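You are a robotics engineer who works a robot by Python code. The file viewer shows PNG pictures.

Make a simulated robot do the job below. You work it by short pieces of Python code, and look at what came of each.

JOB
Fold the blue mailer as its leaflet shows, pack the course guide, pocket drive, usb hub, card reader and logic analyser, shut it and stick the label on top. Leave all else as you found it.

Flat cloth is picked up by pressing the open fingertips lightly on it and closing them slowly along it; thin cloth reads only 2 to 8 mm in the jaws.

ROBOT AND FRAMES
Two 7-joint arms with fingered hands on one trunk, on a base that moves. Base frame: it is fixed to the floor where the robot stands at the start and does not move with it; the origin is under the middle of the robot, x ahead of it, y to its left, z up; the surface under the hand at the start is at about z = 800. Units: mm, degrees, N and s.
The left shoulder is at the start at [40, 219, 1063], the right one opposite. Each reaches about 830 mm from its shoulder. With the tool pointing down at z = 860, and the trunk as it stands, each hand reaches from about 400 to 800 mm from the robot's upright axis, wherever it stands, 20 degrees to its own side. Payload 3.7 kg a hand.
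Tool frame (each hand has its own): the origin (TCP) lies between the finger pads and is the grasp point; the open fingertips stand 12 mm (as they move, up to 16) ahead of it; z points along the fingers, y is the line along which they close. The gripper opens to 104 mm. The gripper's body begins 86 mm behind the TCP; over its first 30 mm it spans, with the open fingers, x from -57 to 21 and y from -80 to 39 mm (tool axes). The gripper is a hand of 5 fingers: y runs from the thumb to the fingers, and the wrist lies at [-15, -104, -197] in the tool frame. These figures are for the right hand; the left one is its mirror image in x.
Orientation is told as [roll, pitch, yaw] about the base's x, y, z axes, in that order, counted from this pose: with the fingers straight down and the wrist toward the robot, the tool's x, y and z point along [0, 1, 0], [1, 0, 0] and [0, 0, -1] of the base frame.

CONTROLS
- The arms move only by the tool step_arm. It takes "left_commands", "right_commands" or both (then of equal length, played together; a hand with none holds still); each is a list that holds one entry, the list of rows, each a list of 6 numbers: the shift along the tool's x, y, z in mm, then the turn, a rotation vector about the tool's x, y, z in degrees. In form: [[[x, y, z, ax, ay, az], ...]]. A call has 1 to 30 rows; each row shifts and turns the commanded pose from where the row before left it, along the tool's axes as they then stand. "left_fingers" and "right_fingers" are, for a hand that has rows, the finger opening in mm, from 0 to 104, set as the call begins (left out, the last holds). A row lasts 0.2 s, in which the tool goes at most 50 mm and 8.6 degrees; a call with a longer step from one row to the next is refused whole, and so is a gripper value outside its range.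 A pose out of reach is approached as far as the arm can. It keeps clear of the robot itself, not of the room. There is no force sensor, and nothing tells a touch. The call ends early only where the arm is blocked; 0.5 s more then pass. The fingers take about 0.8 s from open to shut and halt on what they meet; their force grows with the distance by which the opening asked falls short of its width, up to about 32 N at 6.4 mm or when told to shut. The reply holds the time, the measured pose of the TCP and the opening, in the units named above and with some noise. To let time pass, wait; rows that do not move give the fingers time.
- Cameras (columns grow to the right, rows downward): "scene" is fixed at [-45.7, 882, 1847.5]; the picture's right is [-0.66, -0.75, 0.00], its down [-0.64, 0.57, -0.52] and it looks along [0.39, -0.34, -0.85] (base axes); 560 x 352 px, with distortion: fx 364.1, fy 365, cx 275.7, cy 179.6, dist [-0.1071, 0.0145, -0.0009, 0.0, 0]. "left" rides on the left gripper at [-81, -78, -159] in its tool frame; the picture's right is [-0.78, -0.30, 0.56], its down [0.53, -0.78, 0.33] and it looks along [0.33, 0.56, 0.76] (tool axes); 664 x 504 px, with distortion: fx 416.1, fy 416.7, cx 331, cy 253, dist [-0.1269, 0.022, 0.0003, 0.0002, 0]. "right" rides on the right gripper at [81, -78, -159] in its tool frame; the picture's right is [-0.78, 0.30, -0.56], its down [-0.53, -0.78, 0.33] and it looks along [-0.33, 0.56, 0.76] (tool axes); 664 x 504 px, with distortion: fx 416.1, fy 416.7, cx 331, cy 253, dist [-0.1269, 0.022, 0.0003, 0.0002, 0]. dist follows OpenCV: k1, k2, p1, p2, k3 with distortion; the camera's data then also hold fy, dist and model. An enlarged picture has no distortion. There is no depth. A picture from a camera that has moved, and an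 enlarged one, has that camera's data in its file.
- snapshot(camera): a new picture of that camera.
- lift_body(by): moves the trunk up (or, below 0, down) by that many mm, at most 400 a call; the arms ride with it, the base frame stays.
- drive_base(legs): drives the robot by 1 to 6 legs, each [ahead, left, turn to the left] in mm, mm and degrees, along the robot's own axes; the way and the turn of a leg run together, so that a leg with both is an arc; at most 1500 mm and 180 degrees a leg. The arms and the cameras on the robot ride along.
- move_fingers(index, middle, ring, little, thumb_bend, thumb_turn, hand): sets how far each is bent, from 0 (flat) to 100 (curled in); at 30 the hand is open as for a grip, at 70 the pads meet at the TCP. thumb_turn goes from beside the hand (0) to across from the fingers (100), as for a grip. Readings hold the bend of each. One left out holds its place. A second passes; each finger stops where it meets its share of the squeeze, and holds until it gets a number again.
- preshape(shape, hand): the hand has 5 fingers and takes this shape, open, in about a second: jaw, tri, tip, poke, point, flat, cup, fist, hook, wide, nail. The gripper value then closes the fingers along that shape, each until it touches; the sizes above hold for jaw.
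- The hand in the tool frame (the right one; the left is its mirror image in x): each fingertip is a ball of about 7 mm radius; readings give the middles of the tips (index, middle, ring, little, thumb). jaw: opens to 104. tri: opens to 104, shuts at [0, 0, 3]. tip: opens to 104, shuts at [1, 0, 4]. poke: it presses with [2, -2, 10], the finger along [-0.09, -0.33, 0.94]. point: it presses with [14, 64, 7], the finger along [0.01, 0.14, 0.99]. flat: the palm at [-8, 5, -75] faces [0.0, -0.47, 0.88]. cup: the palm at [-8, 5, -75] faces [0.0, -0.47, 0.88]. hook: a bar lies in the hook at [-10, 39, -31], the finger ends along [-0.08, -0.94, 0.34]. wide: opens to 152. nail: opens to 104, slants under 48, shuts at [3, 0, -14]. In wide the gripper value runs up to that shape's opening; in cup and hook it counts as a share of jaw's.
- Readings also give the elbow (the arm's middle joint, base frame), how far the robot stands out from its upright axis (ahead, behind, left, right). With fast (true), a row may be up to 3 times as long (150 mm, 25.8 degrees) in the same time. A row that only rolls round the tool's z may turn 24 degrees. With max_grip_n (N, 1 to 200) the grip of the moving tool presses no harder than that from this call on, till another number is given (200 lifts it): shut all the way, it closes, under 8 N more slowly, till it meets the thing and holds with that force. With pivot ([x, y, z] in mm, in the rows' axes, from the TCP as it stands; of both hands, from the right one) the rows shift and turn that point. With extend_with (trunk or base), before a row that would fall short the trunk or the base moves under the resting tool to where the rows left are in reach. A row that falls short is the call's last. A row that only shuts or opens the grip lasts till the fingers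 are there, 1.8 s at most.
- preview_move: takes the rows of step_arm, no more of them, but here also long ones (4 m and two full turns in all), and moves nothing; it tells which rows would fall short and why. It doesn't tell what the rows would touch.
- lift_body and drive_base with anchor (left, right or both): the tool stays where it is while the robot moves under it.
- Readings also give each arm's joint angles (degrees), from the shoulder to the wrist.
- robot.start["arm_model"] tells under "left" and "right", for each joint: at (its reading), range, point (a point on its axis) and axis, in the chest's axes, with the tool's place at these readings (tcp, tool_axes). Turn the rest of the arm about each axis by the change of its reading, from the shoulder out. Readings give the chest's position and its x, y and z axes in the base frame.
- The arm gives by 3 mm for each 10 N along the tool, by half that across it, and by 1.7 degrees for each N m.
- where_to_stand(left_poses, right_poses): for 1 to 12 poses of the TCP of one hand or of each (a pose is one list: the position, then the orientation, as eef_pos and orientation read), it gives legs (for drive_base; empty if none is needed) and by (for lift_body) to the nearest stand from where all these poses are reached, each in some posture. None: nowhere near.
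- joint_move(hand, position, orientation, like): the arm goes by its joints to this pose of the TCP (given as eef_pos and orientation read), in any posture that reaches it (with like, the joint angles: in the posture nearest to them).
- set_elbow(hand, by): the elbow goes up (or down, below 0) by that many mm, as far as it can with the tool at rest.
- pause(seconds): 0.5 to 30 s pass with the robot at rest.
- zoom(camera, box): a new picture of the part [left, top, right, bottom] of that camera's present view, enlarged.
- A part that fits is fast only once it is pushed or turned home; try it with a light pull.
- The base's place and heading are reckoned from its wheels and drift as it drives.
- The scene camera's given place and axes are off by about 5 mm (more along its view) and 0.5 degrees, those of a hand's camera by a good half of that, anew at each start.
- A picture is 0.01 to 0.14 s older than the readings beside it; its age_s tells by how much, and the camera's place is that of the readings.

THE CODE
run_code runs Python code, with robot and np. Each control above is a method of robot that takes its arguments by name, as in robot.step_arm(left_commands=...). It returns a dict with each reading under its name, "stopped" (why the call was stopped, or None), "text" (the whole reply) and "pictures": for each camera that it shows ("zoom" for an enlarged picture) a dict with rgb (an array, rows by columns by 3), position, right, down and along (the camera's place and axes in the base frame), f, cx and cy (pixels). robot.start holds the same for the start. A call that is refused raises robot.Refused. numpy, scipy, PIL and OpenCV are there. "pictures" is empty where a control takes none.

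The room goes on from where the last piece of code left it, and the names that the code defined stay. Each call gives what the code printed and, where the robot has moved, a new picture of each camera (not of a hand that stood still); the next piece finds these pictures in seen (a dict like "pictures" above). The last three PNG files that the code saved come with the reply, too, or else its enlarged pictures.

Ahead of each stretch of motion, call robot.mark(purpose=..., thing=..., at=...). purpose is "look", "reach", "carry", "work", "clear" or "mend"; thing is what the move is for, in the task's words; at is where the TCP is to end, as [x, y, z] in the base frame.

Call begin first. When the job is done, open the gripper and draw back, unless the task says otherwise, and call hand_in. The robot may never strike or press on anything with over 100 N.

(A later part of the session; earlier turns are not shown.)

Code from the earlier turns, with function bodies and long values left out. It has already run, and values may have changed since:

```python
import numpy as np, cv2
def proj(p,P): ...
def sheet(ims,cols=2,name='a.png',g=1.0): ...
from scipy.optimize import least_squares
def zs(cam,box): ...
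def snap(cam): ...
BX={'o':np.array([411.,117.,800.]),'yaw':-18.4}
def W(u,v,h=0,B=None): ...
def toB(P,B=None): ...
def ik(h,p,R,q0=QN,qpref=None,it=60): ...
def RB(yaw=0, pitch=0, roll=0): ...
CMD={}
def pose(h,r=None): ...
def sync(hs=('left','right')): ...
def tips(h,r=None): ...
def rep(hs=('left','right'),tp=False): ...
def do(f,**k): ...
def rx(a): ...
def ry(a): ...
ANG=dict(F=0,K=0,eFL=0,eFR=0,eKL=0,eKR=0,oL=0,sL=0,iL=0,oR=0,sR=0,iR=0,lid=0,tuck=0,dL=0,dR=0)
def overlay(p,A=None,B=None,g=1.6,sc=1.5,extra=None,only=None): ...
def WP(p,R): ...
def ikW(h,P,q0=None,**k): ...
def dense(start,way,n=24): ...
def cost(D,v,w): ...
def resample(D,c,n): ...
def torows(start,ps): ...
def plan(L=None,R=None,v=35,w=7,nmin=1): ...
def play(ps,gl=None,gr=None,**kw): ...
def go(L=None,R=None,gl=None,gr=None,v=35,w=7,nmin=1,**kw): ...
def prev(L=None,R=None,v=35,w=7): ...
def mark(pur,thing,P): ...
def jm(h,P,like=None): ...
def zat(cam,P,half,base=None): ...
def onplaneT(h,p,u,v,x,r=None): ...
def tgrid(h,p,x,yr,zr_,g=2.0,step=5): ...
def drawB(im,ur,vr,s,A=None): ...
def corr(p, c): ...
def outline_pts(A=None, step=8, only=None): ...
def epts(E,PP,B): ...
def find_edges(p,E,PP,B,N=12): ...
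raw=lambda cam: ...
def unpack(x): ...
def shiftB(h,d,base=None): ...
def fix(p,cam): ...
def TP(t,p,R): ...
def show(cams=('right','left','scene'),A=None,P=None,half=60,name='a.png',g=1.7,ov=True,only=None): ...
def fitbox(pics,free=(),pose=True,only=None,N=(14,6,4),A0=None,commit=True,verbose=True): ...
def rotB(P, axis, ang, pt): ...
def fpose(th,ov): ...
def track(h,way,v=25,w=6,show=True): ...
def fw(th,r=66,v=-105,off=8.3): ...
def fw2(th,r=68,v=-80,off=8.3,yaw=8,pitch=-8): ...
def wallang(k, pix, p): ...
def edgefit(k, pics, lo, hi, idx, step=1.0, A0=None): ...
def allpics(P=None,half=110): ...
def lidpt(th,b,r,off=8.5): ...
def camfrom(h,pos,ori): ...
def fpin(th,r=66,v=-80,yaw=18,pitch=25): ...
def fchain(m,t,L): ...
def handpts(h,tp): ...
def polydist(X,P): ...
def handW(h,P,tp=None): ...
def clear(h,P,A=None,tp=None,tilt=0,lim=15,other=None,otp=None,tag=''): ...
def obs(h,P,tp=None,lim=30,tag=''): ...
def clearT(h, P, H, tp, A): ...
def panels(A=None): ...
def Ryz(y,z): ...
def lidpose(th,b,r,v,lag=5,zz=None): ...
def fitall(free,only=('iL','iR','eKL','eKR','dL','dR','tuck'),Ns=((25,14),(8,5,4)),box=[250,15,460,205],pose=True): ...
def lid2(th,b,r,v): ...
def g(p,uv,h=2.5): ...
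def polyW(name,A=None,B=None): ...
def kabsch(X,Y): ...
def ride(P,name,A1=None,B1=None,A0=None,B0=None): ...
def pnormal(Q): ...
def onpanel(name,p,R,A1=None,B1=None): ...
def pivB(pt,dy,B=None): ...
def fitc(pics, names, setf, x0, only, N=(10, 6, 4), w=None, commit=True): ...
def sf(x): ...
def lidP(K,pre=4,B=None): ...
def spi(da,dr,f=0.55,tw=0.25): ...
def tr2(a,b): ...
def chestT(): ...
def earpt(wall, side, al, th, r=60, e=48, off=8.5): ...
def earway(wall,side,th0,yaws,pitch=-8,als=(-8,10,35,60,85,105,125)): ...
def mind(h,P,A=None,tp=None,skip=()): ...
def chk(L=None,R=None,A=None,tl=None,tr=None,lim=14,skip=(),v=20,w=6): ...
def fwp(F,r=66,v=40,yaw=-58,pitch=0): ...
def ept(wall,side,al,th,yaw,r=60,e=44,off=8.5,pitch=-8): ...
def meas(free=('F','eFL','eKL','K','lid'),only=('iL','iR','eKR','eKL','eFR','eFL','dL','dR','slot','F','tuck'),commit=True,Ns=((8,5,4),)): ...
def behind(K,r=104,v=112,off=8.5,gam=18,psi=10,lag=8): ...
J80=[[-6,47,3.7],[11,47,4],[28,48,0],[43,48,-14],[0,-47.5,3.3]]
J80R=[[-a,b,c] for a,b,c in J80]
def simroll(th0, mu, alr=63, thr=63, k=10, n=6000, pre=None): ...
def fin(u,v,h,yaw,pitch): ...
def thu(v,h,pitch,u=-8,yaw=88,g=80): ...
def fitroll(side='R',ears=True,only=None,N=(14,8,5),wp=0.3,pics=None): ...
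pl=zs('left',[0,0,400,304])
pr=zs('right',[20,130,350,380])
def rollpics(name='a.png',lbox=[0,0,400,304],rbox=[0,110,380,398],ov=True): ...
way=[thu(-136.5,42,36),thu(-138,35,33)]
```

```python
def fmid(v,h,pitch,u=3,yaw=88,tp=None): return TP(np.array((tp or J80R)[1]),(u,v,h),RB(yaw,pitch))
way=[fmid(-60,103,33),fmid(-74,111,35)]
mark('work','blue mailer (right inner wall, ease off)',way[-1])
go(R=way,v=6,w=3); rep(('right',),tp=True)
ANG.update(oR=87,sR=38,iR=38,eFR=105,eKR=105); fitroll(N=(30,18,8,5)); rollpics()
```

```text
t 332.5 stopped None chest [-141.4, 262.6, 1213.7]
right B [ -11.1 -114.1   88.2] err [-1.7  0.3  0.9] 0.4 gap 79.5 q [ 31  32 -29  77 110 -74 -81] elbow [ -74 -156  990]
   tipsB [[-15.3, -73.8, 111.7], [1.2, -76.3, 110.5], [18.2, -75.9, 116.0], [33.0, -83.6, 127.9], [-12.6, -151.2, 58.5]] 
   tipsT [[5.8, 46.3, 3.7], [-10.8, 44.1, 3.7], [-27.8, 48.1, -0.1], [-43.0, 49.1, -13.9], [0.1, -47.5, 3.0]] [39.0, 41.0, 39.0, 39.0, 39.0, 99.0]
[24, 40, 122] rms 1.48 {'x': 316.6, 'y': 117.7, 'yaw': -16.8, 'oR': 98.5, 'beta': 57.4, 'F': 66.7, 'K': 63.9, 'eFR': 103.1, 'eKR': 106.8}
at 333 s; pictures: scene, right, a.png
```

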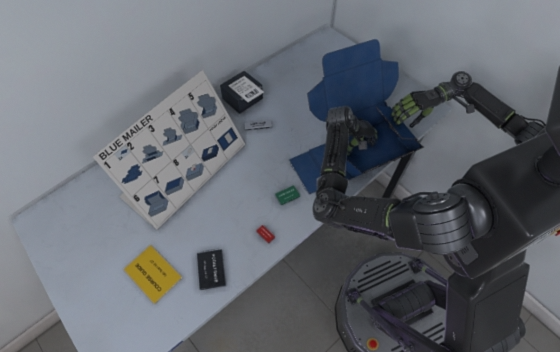

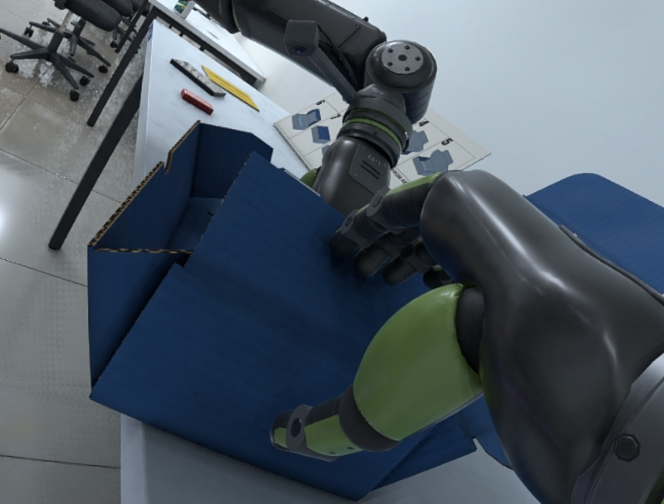

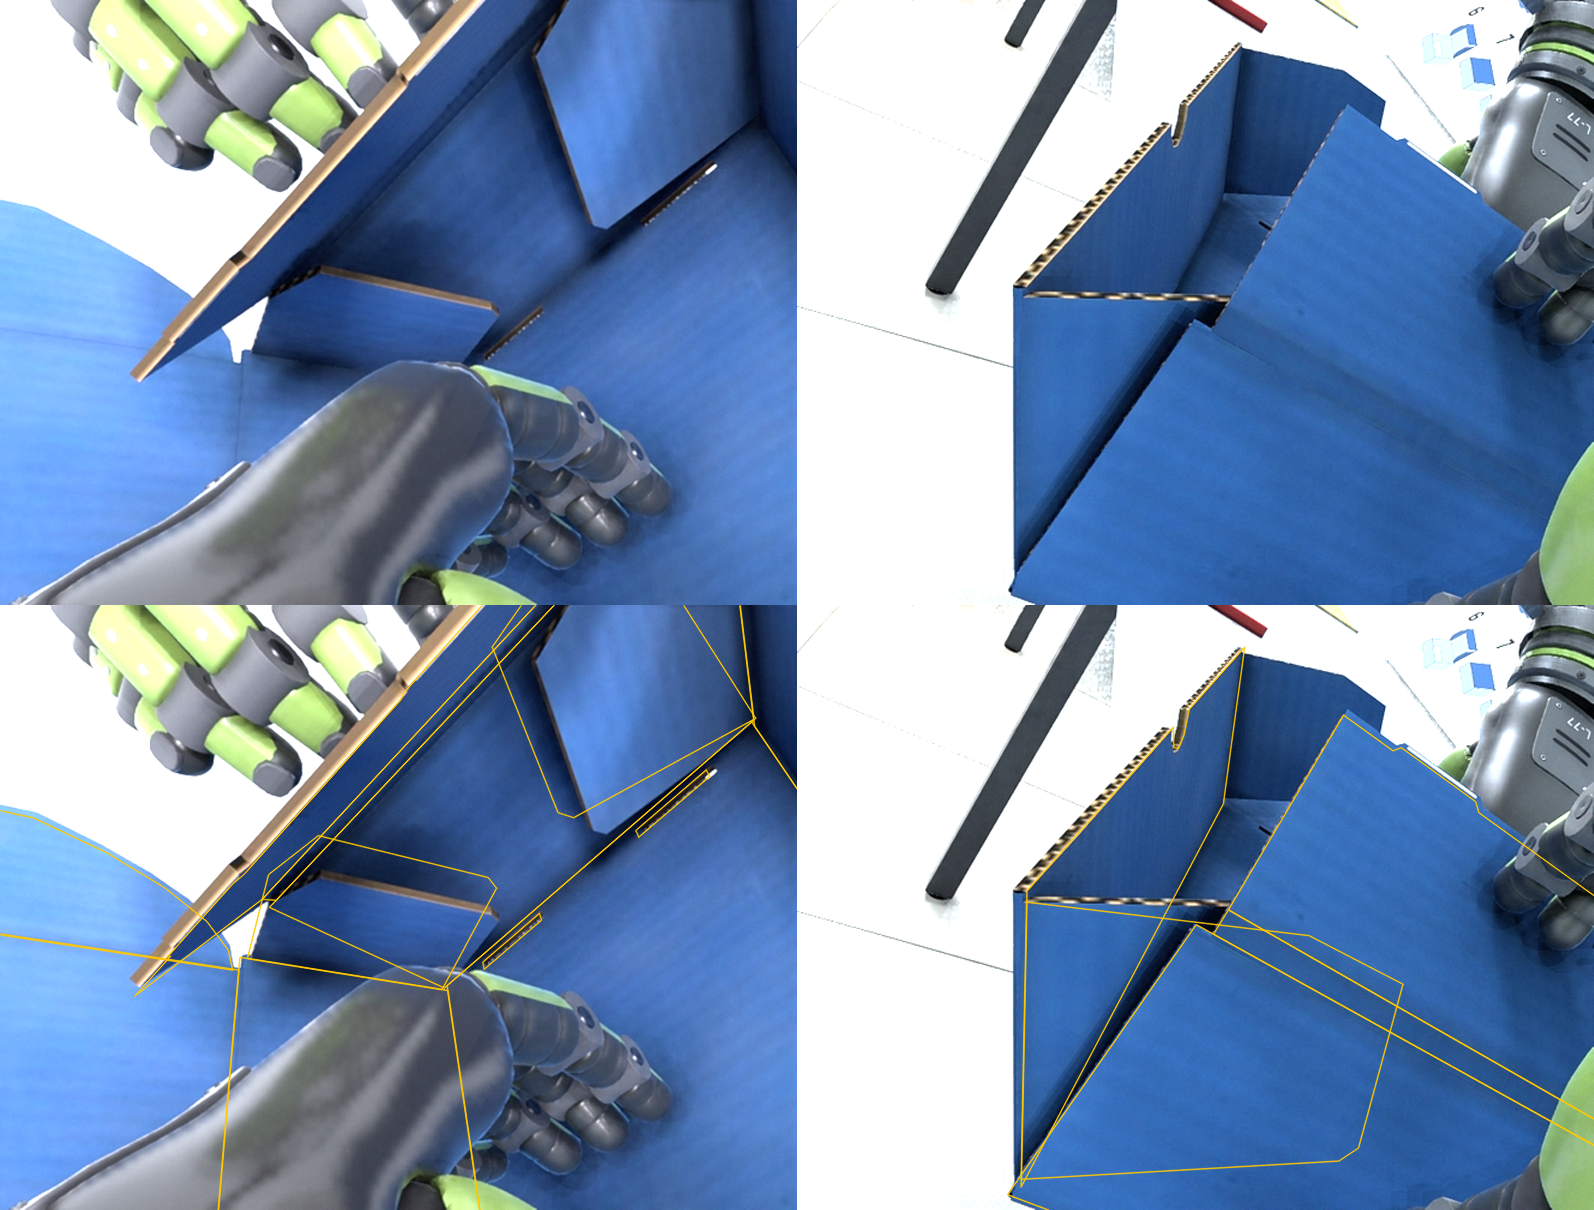

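```python
ANG.update(oR=97,sR=30,iR=30,eFR=116,eKR=118)
def earframe(wall,side,al,th):
    t=np.radians(th);a=np.radians(al)
    e1=np.array([wall*np.cos(t),0,np.sin(t)]); nin=np.array([-wall*np.sin(t),0,np.cos(t)]); ev=np.array([0,side,0.])
    return e1,np.cos(a)*ev+np.sin(a)*nin,np.sin(a)*ev-np.cos(a)*nin
def earpinch(wall,side,al,th,a=58,e=50,lean=0):
    e1,d,no=earframe(wall,side,al,th); l=np.radians(lean)
    return TP((0,0,3.5),earpt(wall,side,al,th,a,e,0),Ryz(-no,-np.cos(l)*e1+np.sin(l)*d))
J30=[[-6,22,4],[11,22,4],[27.5,23,0],[42.5,24.5,-12],[0,-22.5,3.3]]
Lw=[WP((2,46,60),RB(-86)),WP((-12,70,118),RB(-80,3,-4)),earpinch(-1,1,66,66,e=104)]
chk(Lw,tl=J80,lim=14); chk(Lw+[earpinch(-1,1,66,66)],tl=J30,lim=14)
for th in (66,78,90): P=earpinch(-1,1,66,th); clear('left',P,{'F':th},tp=J30,other=pose('right'),lim=20); obs('left',P,J30)
mark('work','blue mailer (right inner wall)',fmid(-70,105.5,34)); go(R=[fmid(-70,105.5,34)],v=5)
mark('reach','blue mailer (front left ear)',Lw[-1])
go(L=Lw[:2],v=26); go(L=Lw[2:],gl=30,v=26,w=7); rep(tp=True)
ANG.update(sR=33,iR=33)
pics=fitroll(N=(14,8,5)); fitbox(pics,free=('eFL','eKL'),only=['eFL','eKL'],pose=False,N=(12,6)); print(edgefit('eFL',pics[:1],50,90,{'eFL':[3,4]})); show()
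```

```text
rows 12 {('left', 'base'): (7, 'middletip', 0), ('left', 'table'): (10, 'middletip', 0)}
left max err 0.0 end q [29, 63, -50, 133, 43, -45, -6] elbow [134.0, 690.0, 1084.0] min y elbow/wrist 492 258 min z elbow 1000
    q4 81.0 133.0 q6 -73.0 -45.0
rows 14 {('left', 'base'): (8, 'indextip', 0), ('left', 'table'): (11, 'indextip', 0), ('left', 'eFL'): (13, 'indextip', 12)}
left max err 0.0 end q [27, 59, -53, 123, 41, -39, -10] elbow [134.0, 677.0, 1061.0] min y elbow/wrist 492 258 min z elbow 1000
    q4 81.0 132.0 q6 -73.0 -39.0
 left [-55, 146, 72] eFL:indextip 14
    q [13, 50, -35, 123, 45, -47, -23] e 0 elb [101, 661, 1014] 
 left [-41, 146, 65] eFL:indextip 14
    q [28, 50, -44, 115, 60, -53, -23] e 0 elb [144, 644, 1033] 
 left [-29, 146, 55] eFL:indextip 14; eKL:littletip 0
    q [39, 48, -52, 103, 73, -59, -25] e 0 elb [179, 621, 1049] 
t 337.0 stopped None chest [-139.4, 264.5, 1214.8]
left B [-76.2 147.7 119.8] err [ 0.6  1.6 -1.5] 0.3 gap 26.0 q [  9  47 -23 133  47 -60 -24] elbow [ 85 658 996]
   tipsB [[-73.0, 130.0, 117.6], [-58.6, 134.3, 123.9], [-44.0, 138.2, 133.0], [-36.2, 143.1, 151.5], [-81.5, 158.5, 118.2]] 
   tipsT [[-5.4, 17.0, 3.4], [10.7, 19.5, 3.5], [27.9, 22.9, 1.1], [43.2, 24.5, -12.6], [-0.6, -12.1, -0.7]] [64.0, 61.0, 58.0, 59.0, 62.0, 100.0]
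right B [ -10.7 -108.9   84.4] err [-1.3  1.8  1.9] 0.4 gap 79.0 q [ 32  31 -30  76 110 -74 -81] elbow [ -68 -154  988]
   tipsB [[-14.9, -68.3, 107.9], [1.8, -68.4, 107.3], [18.6, -70.4, 111.6], [33.5, -77.9, 123.6], [-12.3, -146.5, 55.2]] 
   tipsT [[5.7, 46.7, 3.4], [-11.0, 46.8, 4.2], [-27.8, 48.1, -0.1], [-43.0, 49.1, -13.9], [0.1, -47.5, 3.0]] [39.0, 39.0, 39.0, 39.0, 39.0, 99.0]
[77, 47, 141] rms 1.49 {'x': 317.3, 'y': 119.7, 'yaw': -16.7, 'oR': 108.6, 'beta': 48.3, 'F': 66.5, 'K': 65.0, 'eFR': 123.0, 'eKR': 124.4}
fit [4, 3, 0] rms 2.54 shiftB [ 0. -0.] dyaw -0.0 {'eFL': np.float64(66.0), 'eKL': np.float64(79.0)}
eFL per camera [(63.0, 0.04)]
63.0
at 337 s; pictures: scene, right, left, a.png
```

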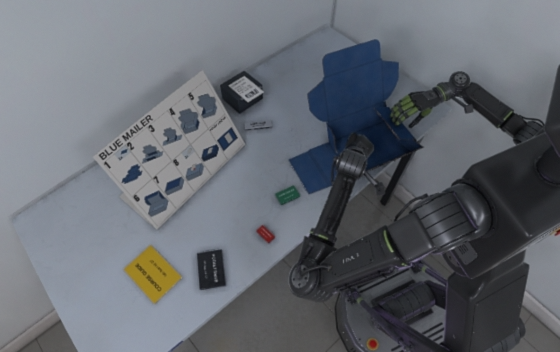

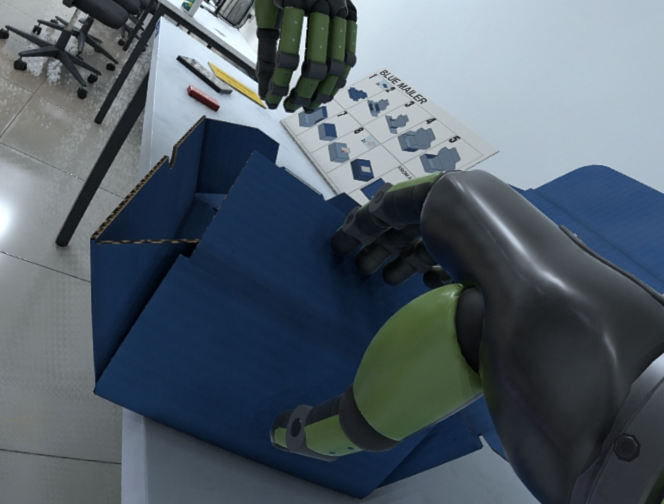

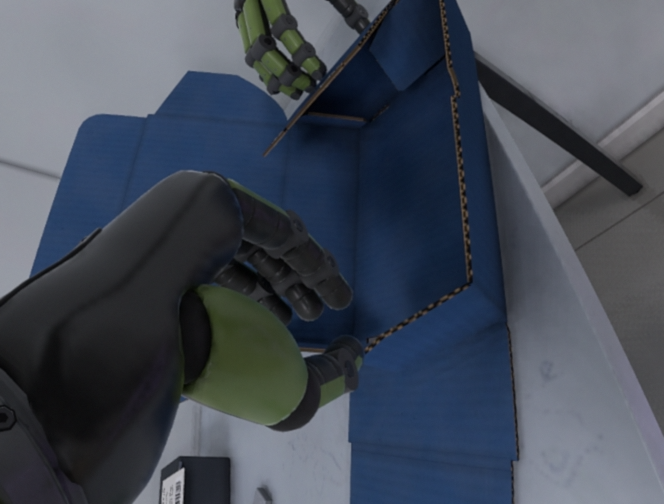

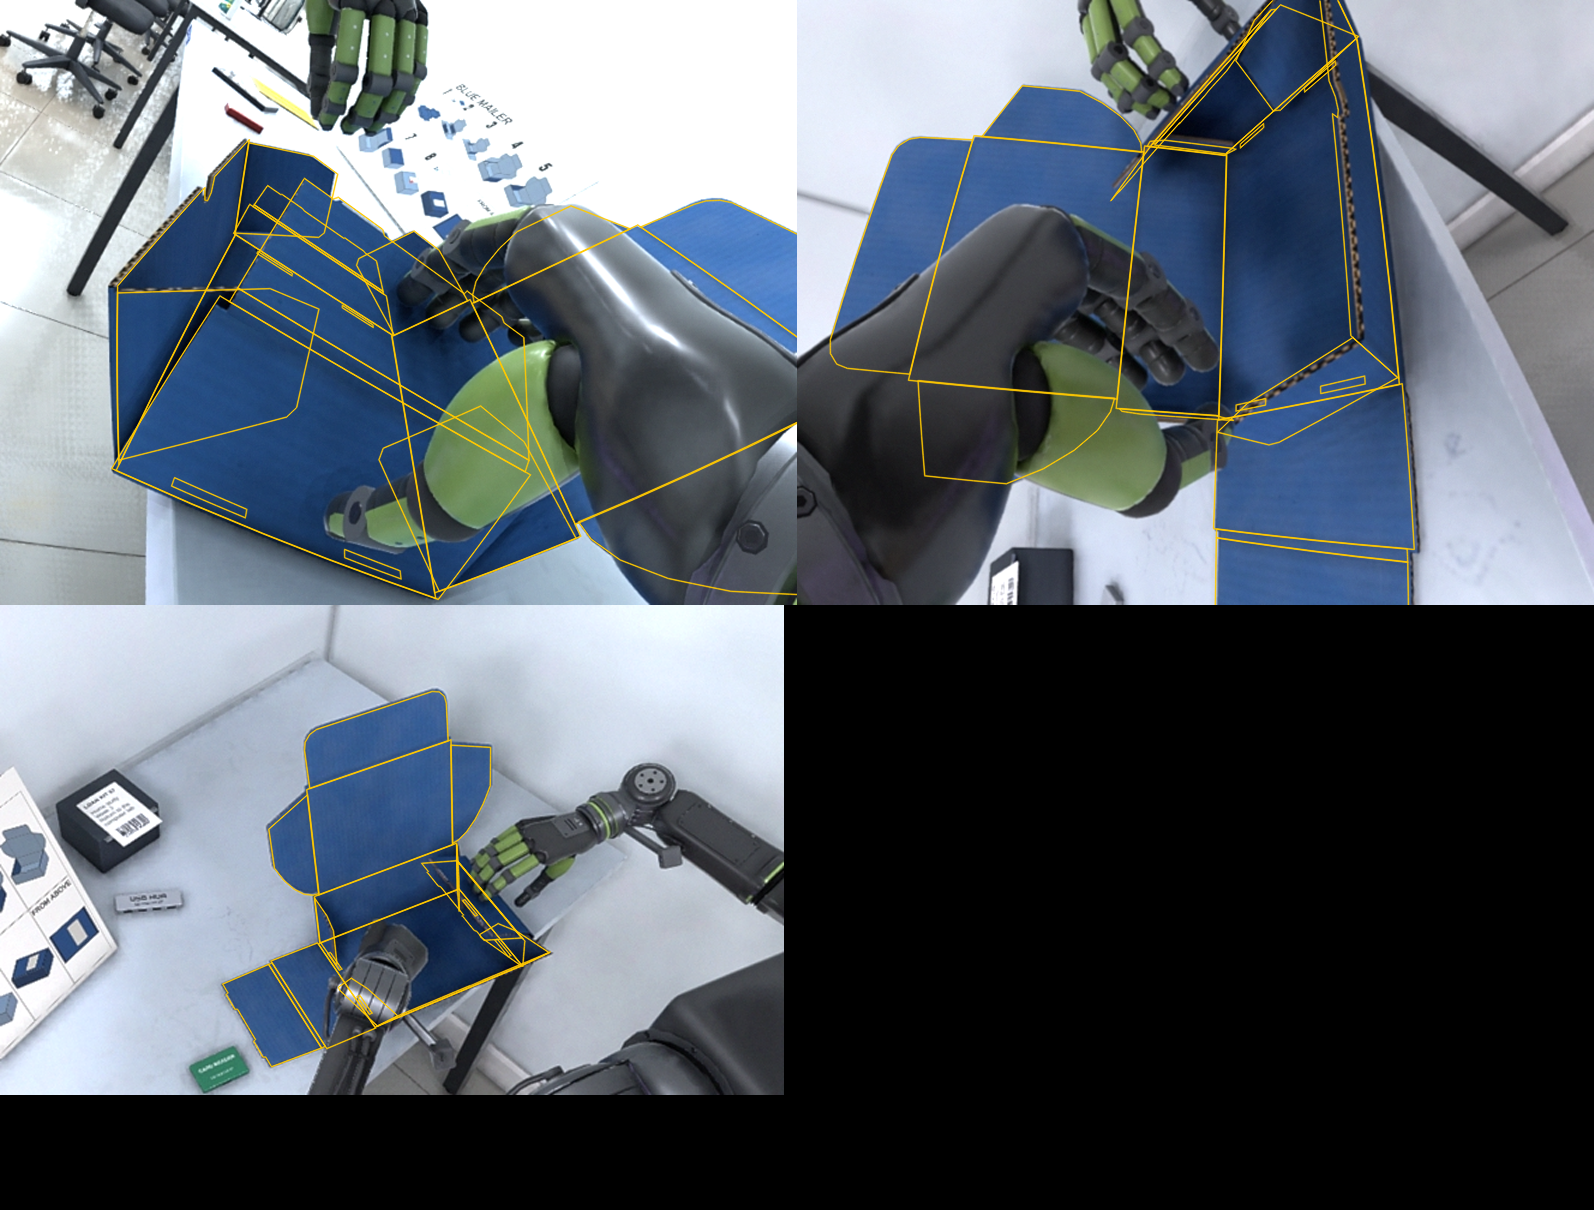

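```python
ANG.update(oR=102,sR=29,iR=29,F=66,eFL=65)
P=earpinch(-1,1,65,66,a=56,e=52)
mark('reach','blue mailer (front left ear)',P)
go(L=[P],v=14); go(gl=0,max_grip_n=20); rep(('left',),tp=True)
way=[earpinch(-1,1,65,th,a=56,e=52-d) for th,d in ((74,.5),(82,1),(90,2))]
mark('work','blue mailer (front wall upright)',way[-1])
go(L=way,v=7,w=4); rep(tp=True)
ANG.update(F=88,oR=95,sR=32,iR=32,eFR=100)
pics=fitroll(N=(20,12,6)); show()
```

```text
t 339.8 stopped None chest [-140.2, 264.2, 1214.4]
left B [-56.  149.2  69.8] err [ 1.7  3.  -3. ] 0.2 gap 0.0 q [  7  44 -26 124  45 -53 -29] elbow [ 76 650 985]
   tipsB [[-57.1, 142.7, 63.9], [-43.0, 148.7, 71.5], [-32.4, 160.7, 79.1], [-24.5, 165.9, 97.3], [-57.4, 155.5, 66.2]] 
   tipsT [[-5.8, 4.5, 4.9], [11.2, 5.8, 3.7], [27.9, 0.3, 1.1], [43.3, 1.7, -12.3], [0.2, -6.9, 2.8]] [69.0, 70.0, 71.0, 72.0, 70.0, 100.0]
t 341.6 stopped None chest [-140.2, 262.3, 1215.6]
left B [-27.6 146.1  55.7] err [ 3.2 -0.   0.7] 0.3 gap 0.0 q [ 27  38 -32 104  64 -72 -29] elbow [147 596 992]
   tipsB [[-26.8, 141.9, 52.0], [-14.5, 146.1, 51.4], [-1.6, 158.4, 55.5], [12.5, 162.7, 67.9], [-28.4, 152.6, 52.5]] 
   tipsT [[-1.1, 4.2, 3.7], [11.8, 5.5, 4.3], [28.7, -0.3, 0.1], [43.3, 1.7, -12.3], [1.9, -6.2, 3.2]] [70.0, 70.0, 72.0, 72.0, 70.0, 100.0]
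right B [ -10.  -113.7   85.4] err [-0.3 -0.8  2.9] 0.5 gap 78.2 q [ 32  31 -30  76 110 -75 -81] elbow [ -69 -157  986]
   tipsB [[-14.1, -73.1, 109.0], [2.7, -73.3, 107.8], [19.3, -75.2, 112.7], [34.2, -82.8, 124.7], [-11.6, -151.2, 56.1]] 
   tipsT [[5.7, 46.7, 3.4], [-11.1, 46.4, 4.7], [-27.8, 48.1, -0.1], [-43.0, 49.1, -13.9], [0.1, -47.5, 3.0]] [39.0, 40.0, 39.0, 39.0, 39.0, 99.0]
[15, 33, 132] rms 2.48 {'x': 319.9, 'y': 122.2, 'yaw': -18.1, 'oR': 78.6, 'beta': 90.3, 'F': 86.4, 'K': 63.7, 'eFR': 79.7, 'eKR': 106.5}
at 342 s; pictures: scene, left, a.png
```

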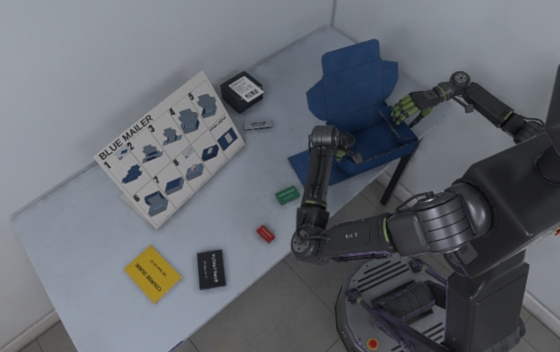

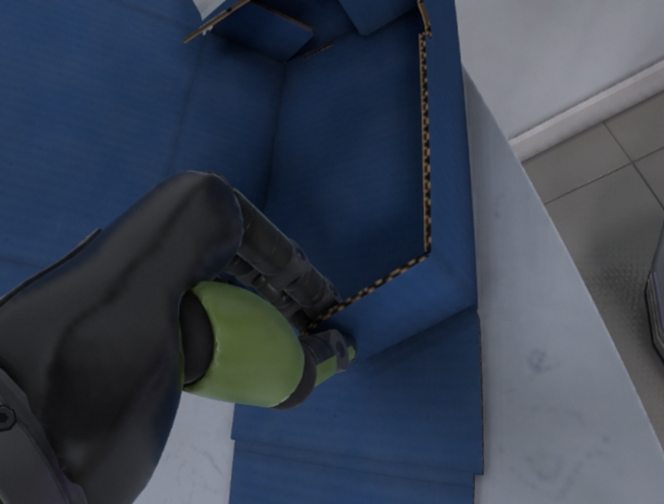

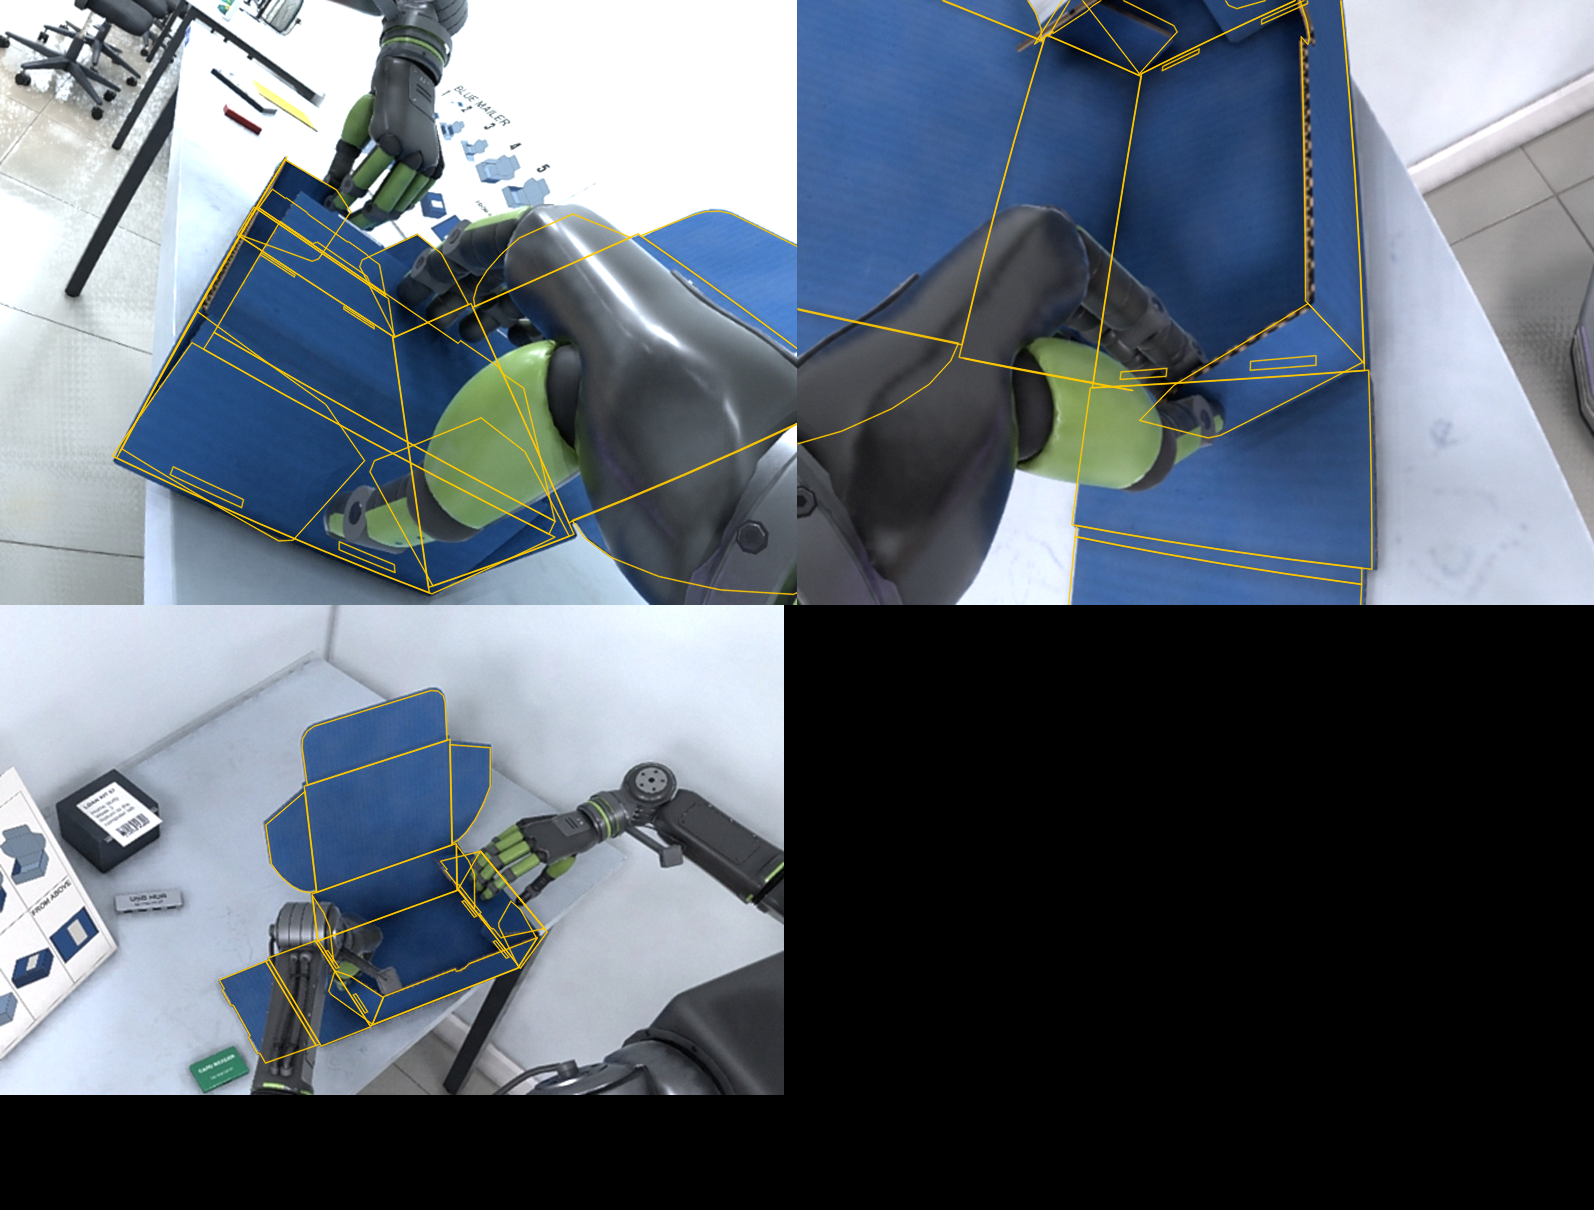

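```python
ANG.update(oR=90,sR=35,iR=35,eFR=95,eKR=106,F=87)
pl=zs('left',[160,0,480,130]); pr=zs('right',[70,120,330,400])
pics=[pl,pr,zs('scene',[330,90,440,160])]
fitroll(N=(25,14,6),pics=pics,only=['iR','oR','eKR','eFR','F','slotRK','slotRF'],wp=1)
sheet([overlay(pl,g=2.4,sc=1.3,only=['none']),overlay(pr,g=2.4,sc=1.3,only=['none']),overlay(pl,g=2.4,sc=1.3),overlay(pr,g=2.4,sc=1.3,only=['oR','sR','iR','F'])],2,'a.png')
```

```text
[25, 3, 20] rms 2.37 {'x': 322.2, 'y': 120.1, 'yaw': -17.1, 'oR': 94.3, 'beta': 65.7, 'F': 83.2, 'K': 60.5, 'eFR': 82.1, 'eKR': 105.5}
at 342 s; pictures: a.png
```

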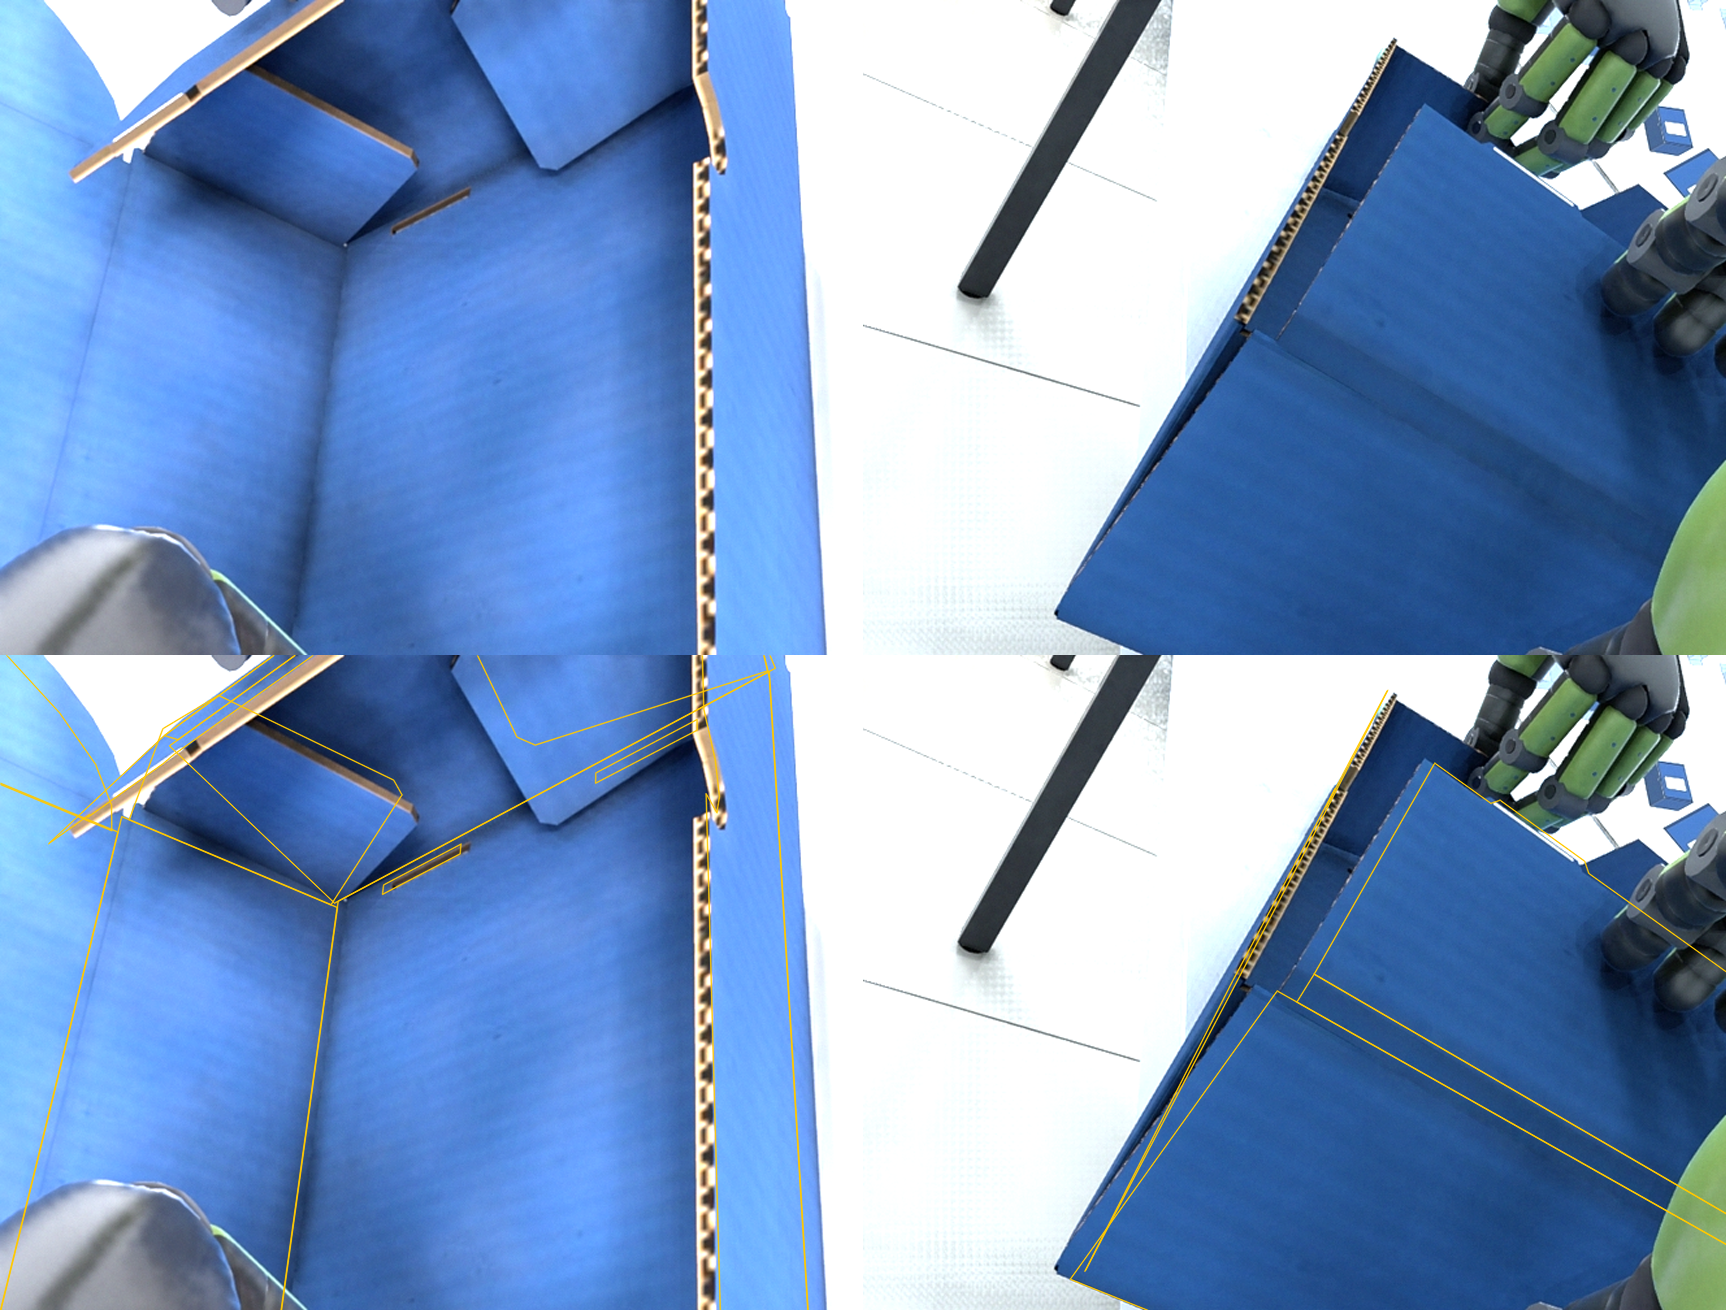

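```python
BX.update({'o':np.array([319.5,121.,801.7]),'yaw':-17.8}); ANG.update(oR=92,sR=34,iR=34,eFR=108,eKR=112,F=85,K=64)
pics=[snap('left'),snap('right'),zs('scene',[250,15,460,205]),pl,pr]
fitroll(N=(10,6,4),pics=pics,only=['iL','oL','iR','oR','F','dL','dR','tuck','slotRK','eKL'])
for nm,wall,th,uv in (('eFR',-1,ANG['F'],(548,170)),('eKR',1,ANG['K'],(418,162))):
    def rs(x):
        p=earpt(wall,-1,x[0],x[1],74.5,3.5,-1.2); return proj(pl,W(*p))[0]-np.array(uv)/1.3
    s=least_squares(rs,[105,th]); print(nm,s.x.round(1))
show()
```

```text
[16, 50, 102, 15, 22] rms 2.16 {'x': 323.9, 'y': 116.1, 'yaw': -16.8, 'oR': 96.2, 'beta': 63.7, 'F': 82.7, 'K': 64.4, 'eFR': 108.0, 'eKR': 112.0}
eFR [93.4 98.9]
eKR [108.3  68.6]
at 342 s; pictures: a.png
```

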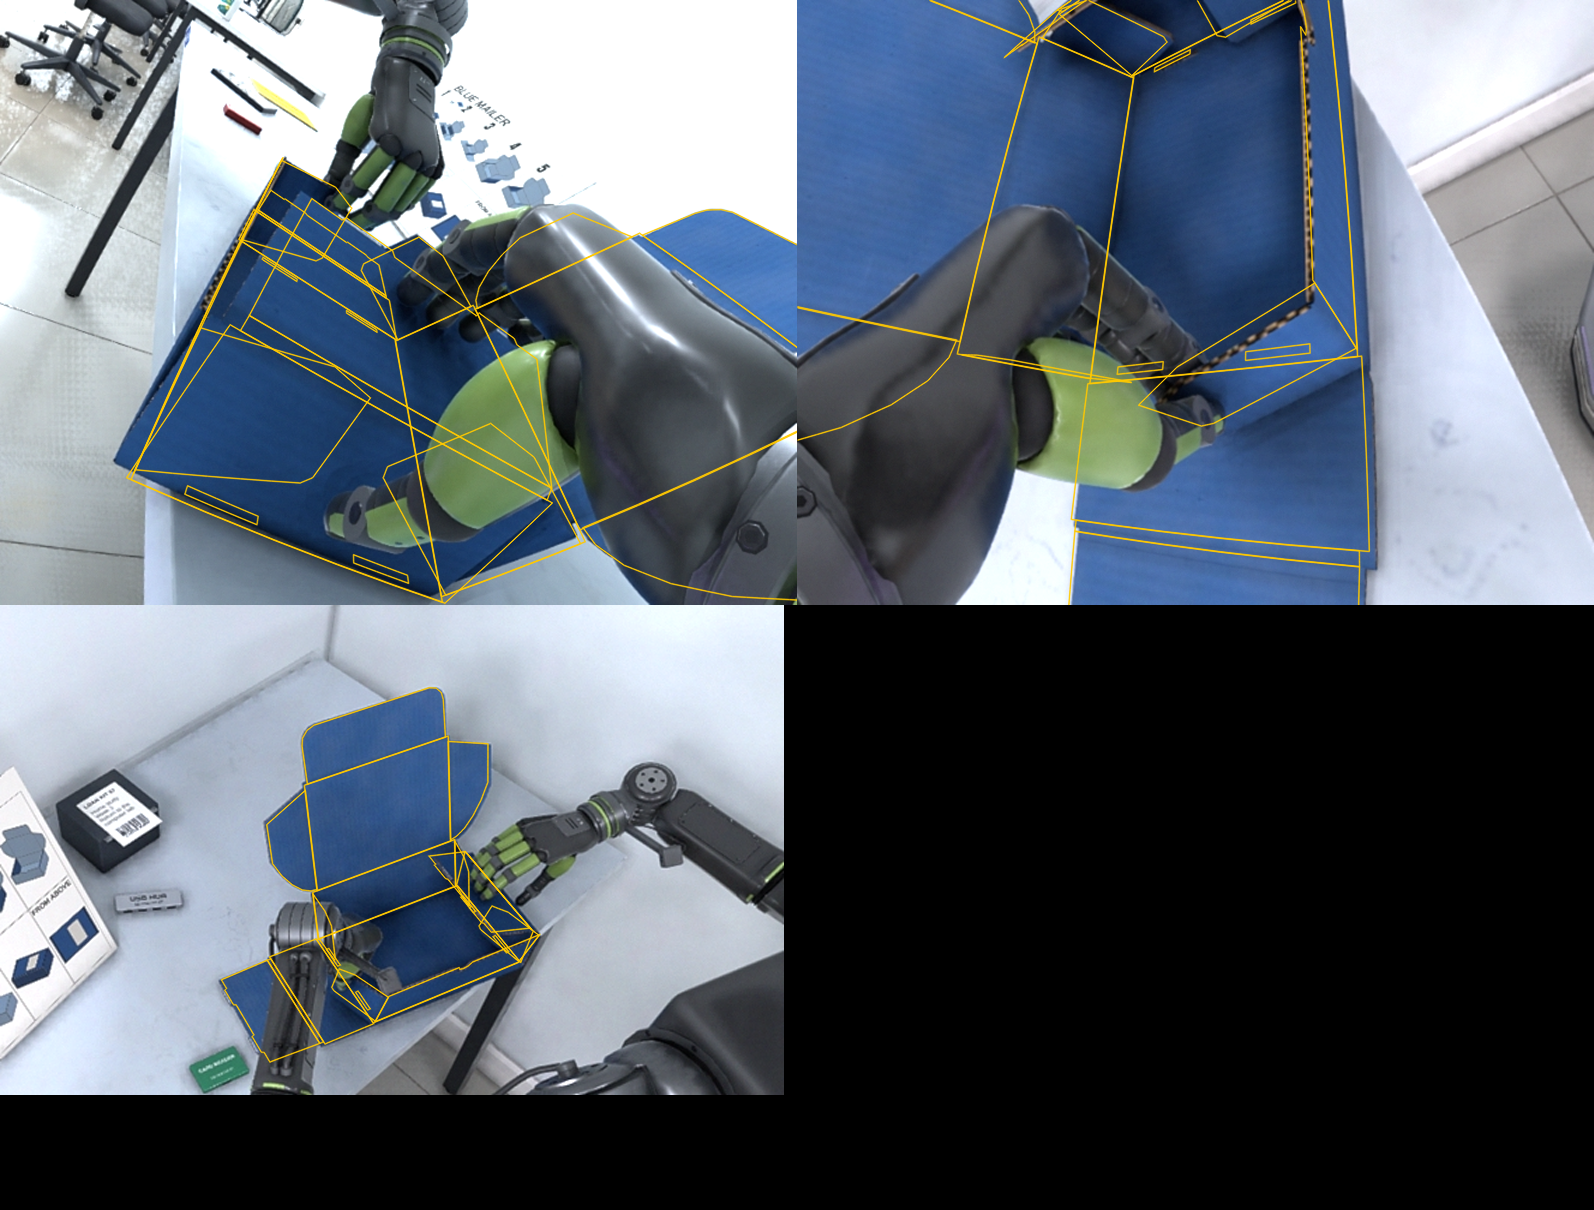

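```python
def fitpts(pts,free,pose=True,commit=True,w=0.02):
    # pts: (pic, panel, vertex index, (u,v)); 'bR'/'bL' = total roll angle
    A0=dict(ANG); val=lambda k: A0['s'+k[1]]+A0['i'+k[1]] if k in('bR','bL') else A0[k]
    x0=np.r_[BX['o'][:2],BX['yaw'],[val(k) for k in free]]
    def un(x):
        A=dict(A0)
        for k,a in zip(free,x[3:]):
            if k in('bR','bL'): A['s'+k[1]]=A['i'+k[1]]=a/2
            else: A[k]=a
        return {'o':np.array([x[0],x[1],801.7]),'yaw':x[2]},A
    def rs(x):
        B,A=un(x); PP=panels(A); r=[]
        for p,k,i,uv in pts:
            X=W(*PP[k][i],B=B); r+=list((proj(p,X)[0]-uv)*np.linalg.norm(X-p['position'])/p['f'])
        return np.r_[r,(x-x0)[:3]*(w if pose else 50),(x-x0)[3:]*w]
    s=least_squares(rs,x0,loss='soft_l1',f_scale=2); print('res mm',np.hypot(*s.fun[:2*len(pts)].reshape(-1,2).T).round(1),s.x[:3].round(1),dict(zip(free,s.x[3:].round(1).tolist())))
    if commit: B,A=un(s.x); BX.update(B); ANG.update(A)
L_,R_=pics[0],pics[1]; a=lambda x,y:np.array([x,y])/1.2; b=lambda x,y:np.array([x-797,y])/1.2; c=lambda x,y:np.array([x-863,y])/1.3; d=lambda x,y:np.array([x,y])/1.3
fitpts([(pr,'oR',0,c(1058,611)),(pr,'oR',1,c(1254,333)),(pr,'iR',1,c(1422,106)),(pr,'F',7,c(1396,42)),(pr,'F',1,c(1243,320)),
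        (L_,'F',7,b(1309,302)),(L_,'oL',0,b(1368,371)),(L_,'oL',1,b(1376,570)),(pl,'K',0,d(345,244)),(pl,'K',1,d(133,152)),(pl,'iR',10,d(74,179)),
        (pl,'eFR',1,d(557,168)),(pl,'eFR',3,d(454,14)),(pl,'eKR',1,d(417,165))],['F','K','oR','bR','eFR','eKR'])
show()
```

```text
res mm [1.9 0.9 2.  1.8 0.6 1.4 1.2 0.8 1.9 1.5 1.8 0.9 2.9 0.9] [319.9 122.5 -17.8] {'F': 86.9, 'K': 62.8, 'oR': 90.3, 'bR': 72.1, 'eFR': 107.6, 'eKR': 111.7}
at 342 s; pictures: a.png
```

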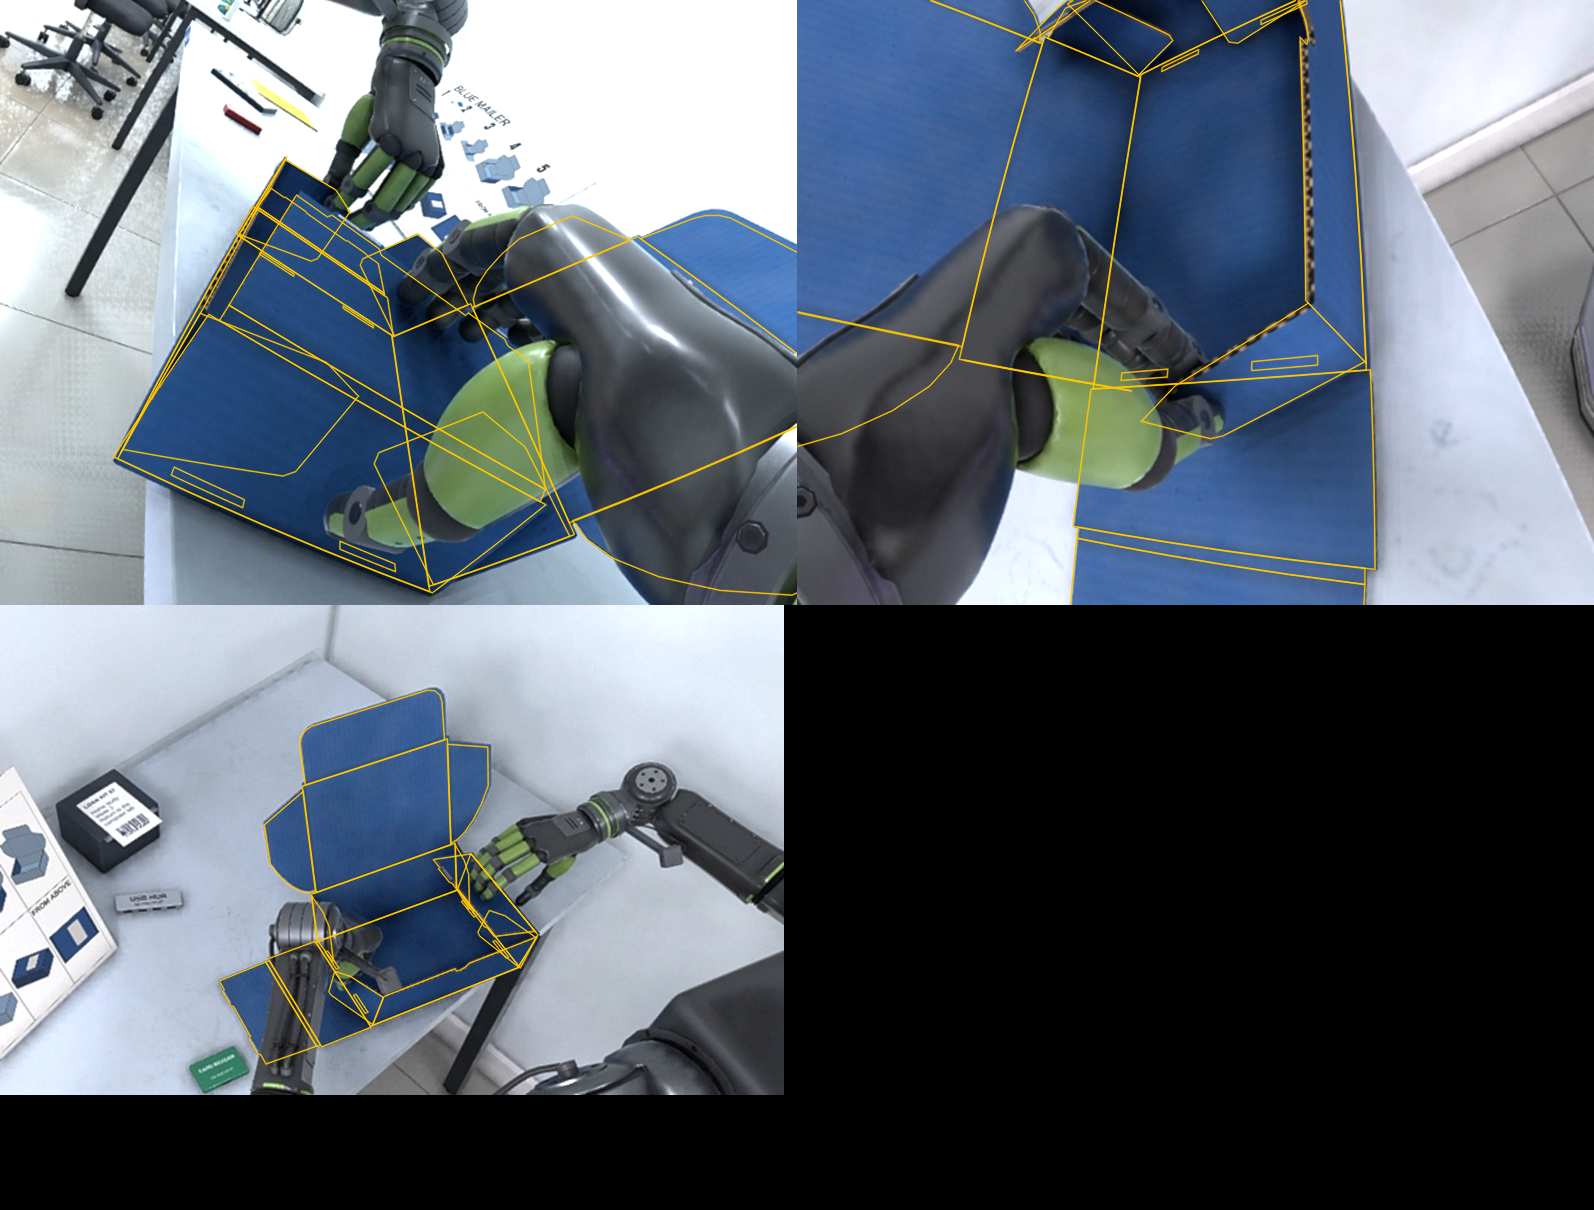

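```python
P=rotB(CMD['left'],(0,1,0),4.5,(-81.5,0,1.5)); print(toB(P[0])-toB(CMD['left'][0]))
go(L=[P],v=3,w=2); rep(tp=True)
pl=zs('left',[160,0,480,130]); pr=zs('right',[70,120,330,400])
sheet([overlay(pl,g=2.4,sc=1.3,only=['none']),overlay(pr,g=2.4,sc=1.3,only=['none']),overlay(pl,{'F':90,'eFR':92},g=2.4,sc=1.3),overlay(pr,{'F':90},g=2.4,sc=1.3,only=['oR','sR','iR','F'])],2,'a.png')
```

```text
[ 4.05441438e+00 -2.84217094e-14 -3.80826311e+00]
t 342.7 stopped None chest [-138.6, 263.8, 1213.7]
left B [-27.3 143.8  52.5] err [3.7 1.7 1.3] 0.3 gap 0.0 q [ 30  36 -33  99  67 -76 -29] elbow [160 585 997]
   tipsB [[-31.1, 138.5, 48.5], [-13.6, 142.6, 47.3], [-1.7, 156.6, 50.5], [13.3, 161.2, 61.8], [-29.5, 150.5, 50.3]] 
   tipsT [[-5.5, 3.3, 4.3], [12.1, 7.2, 4.1], [28.7, -0.3, 0.1], [43.3, 1.7, -12.3], [1.1, -6.9, 2.4]] [70.0, 70.0, 72.0, 72.0, 70.0, 100.0]
right B [  -9.  -115.8   83.9] err [0.2 0.7 1.4] 0.5 gap 79.8 q [ 32  31 -30  76 110 -74 -81] elbow [ -69 -157  986]
   tipsB [[-13.9, -75.3, 107.5], [2.7, -74.1, 107.3], [19.6, -76.8, 111.2], [34.6, -84.1, 123.2], [-9.8, -153.3, 54.6]] 
   tipsT [[5.7, 46.7, 3.4], [-10.9, 47.8, 4.4], [-27.8, 48.1, -0.1], [-43.0, 49.1, -13.9], [0.1, -47.5, 3.0]] [39.0, 38.0, 39.0, 39.0, 39.0, 99.0]
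at 343 s; pictures: scene, left, a.png
```

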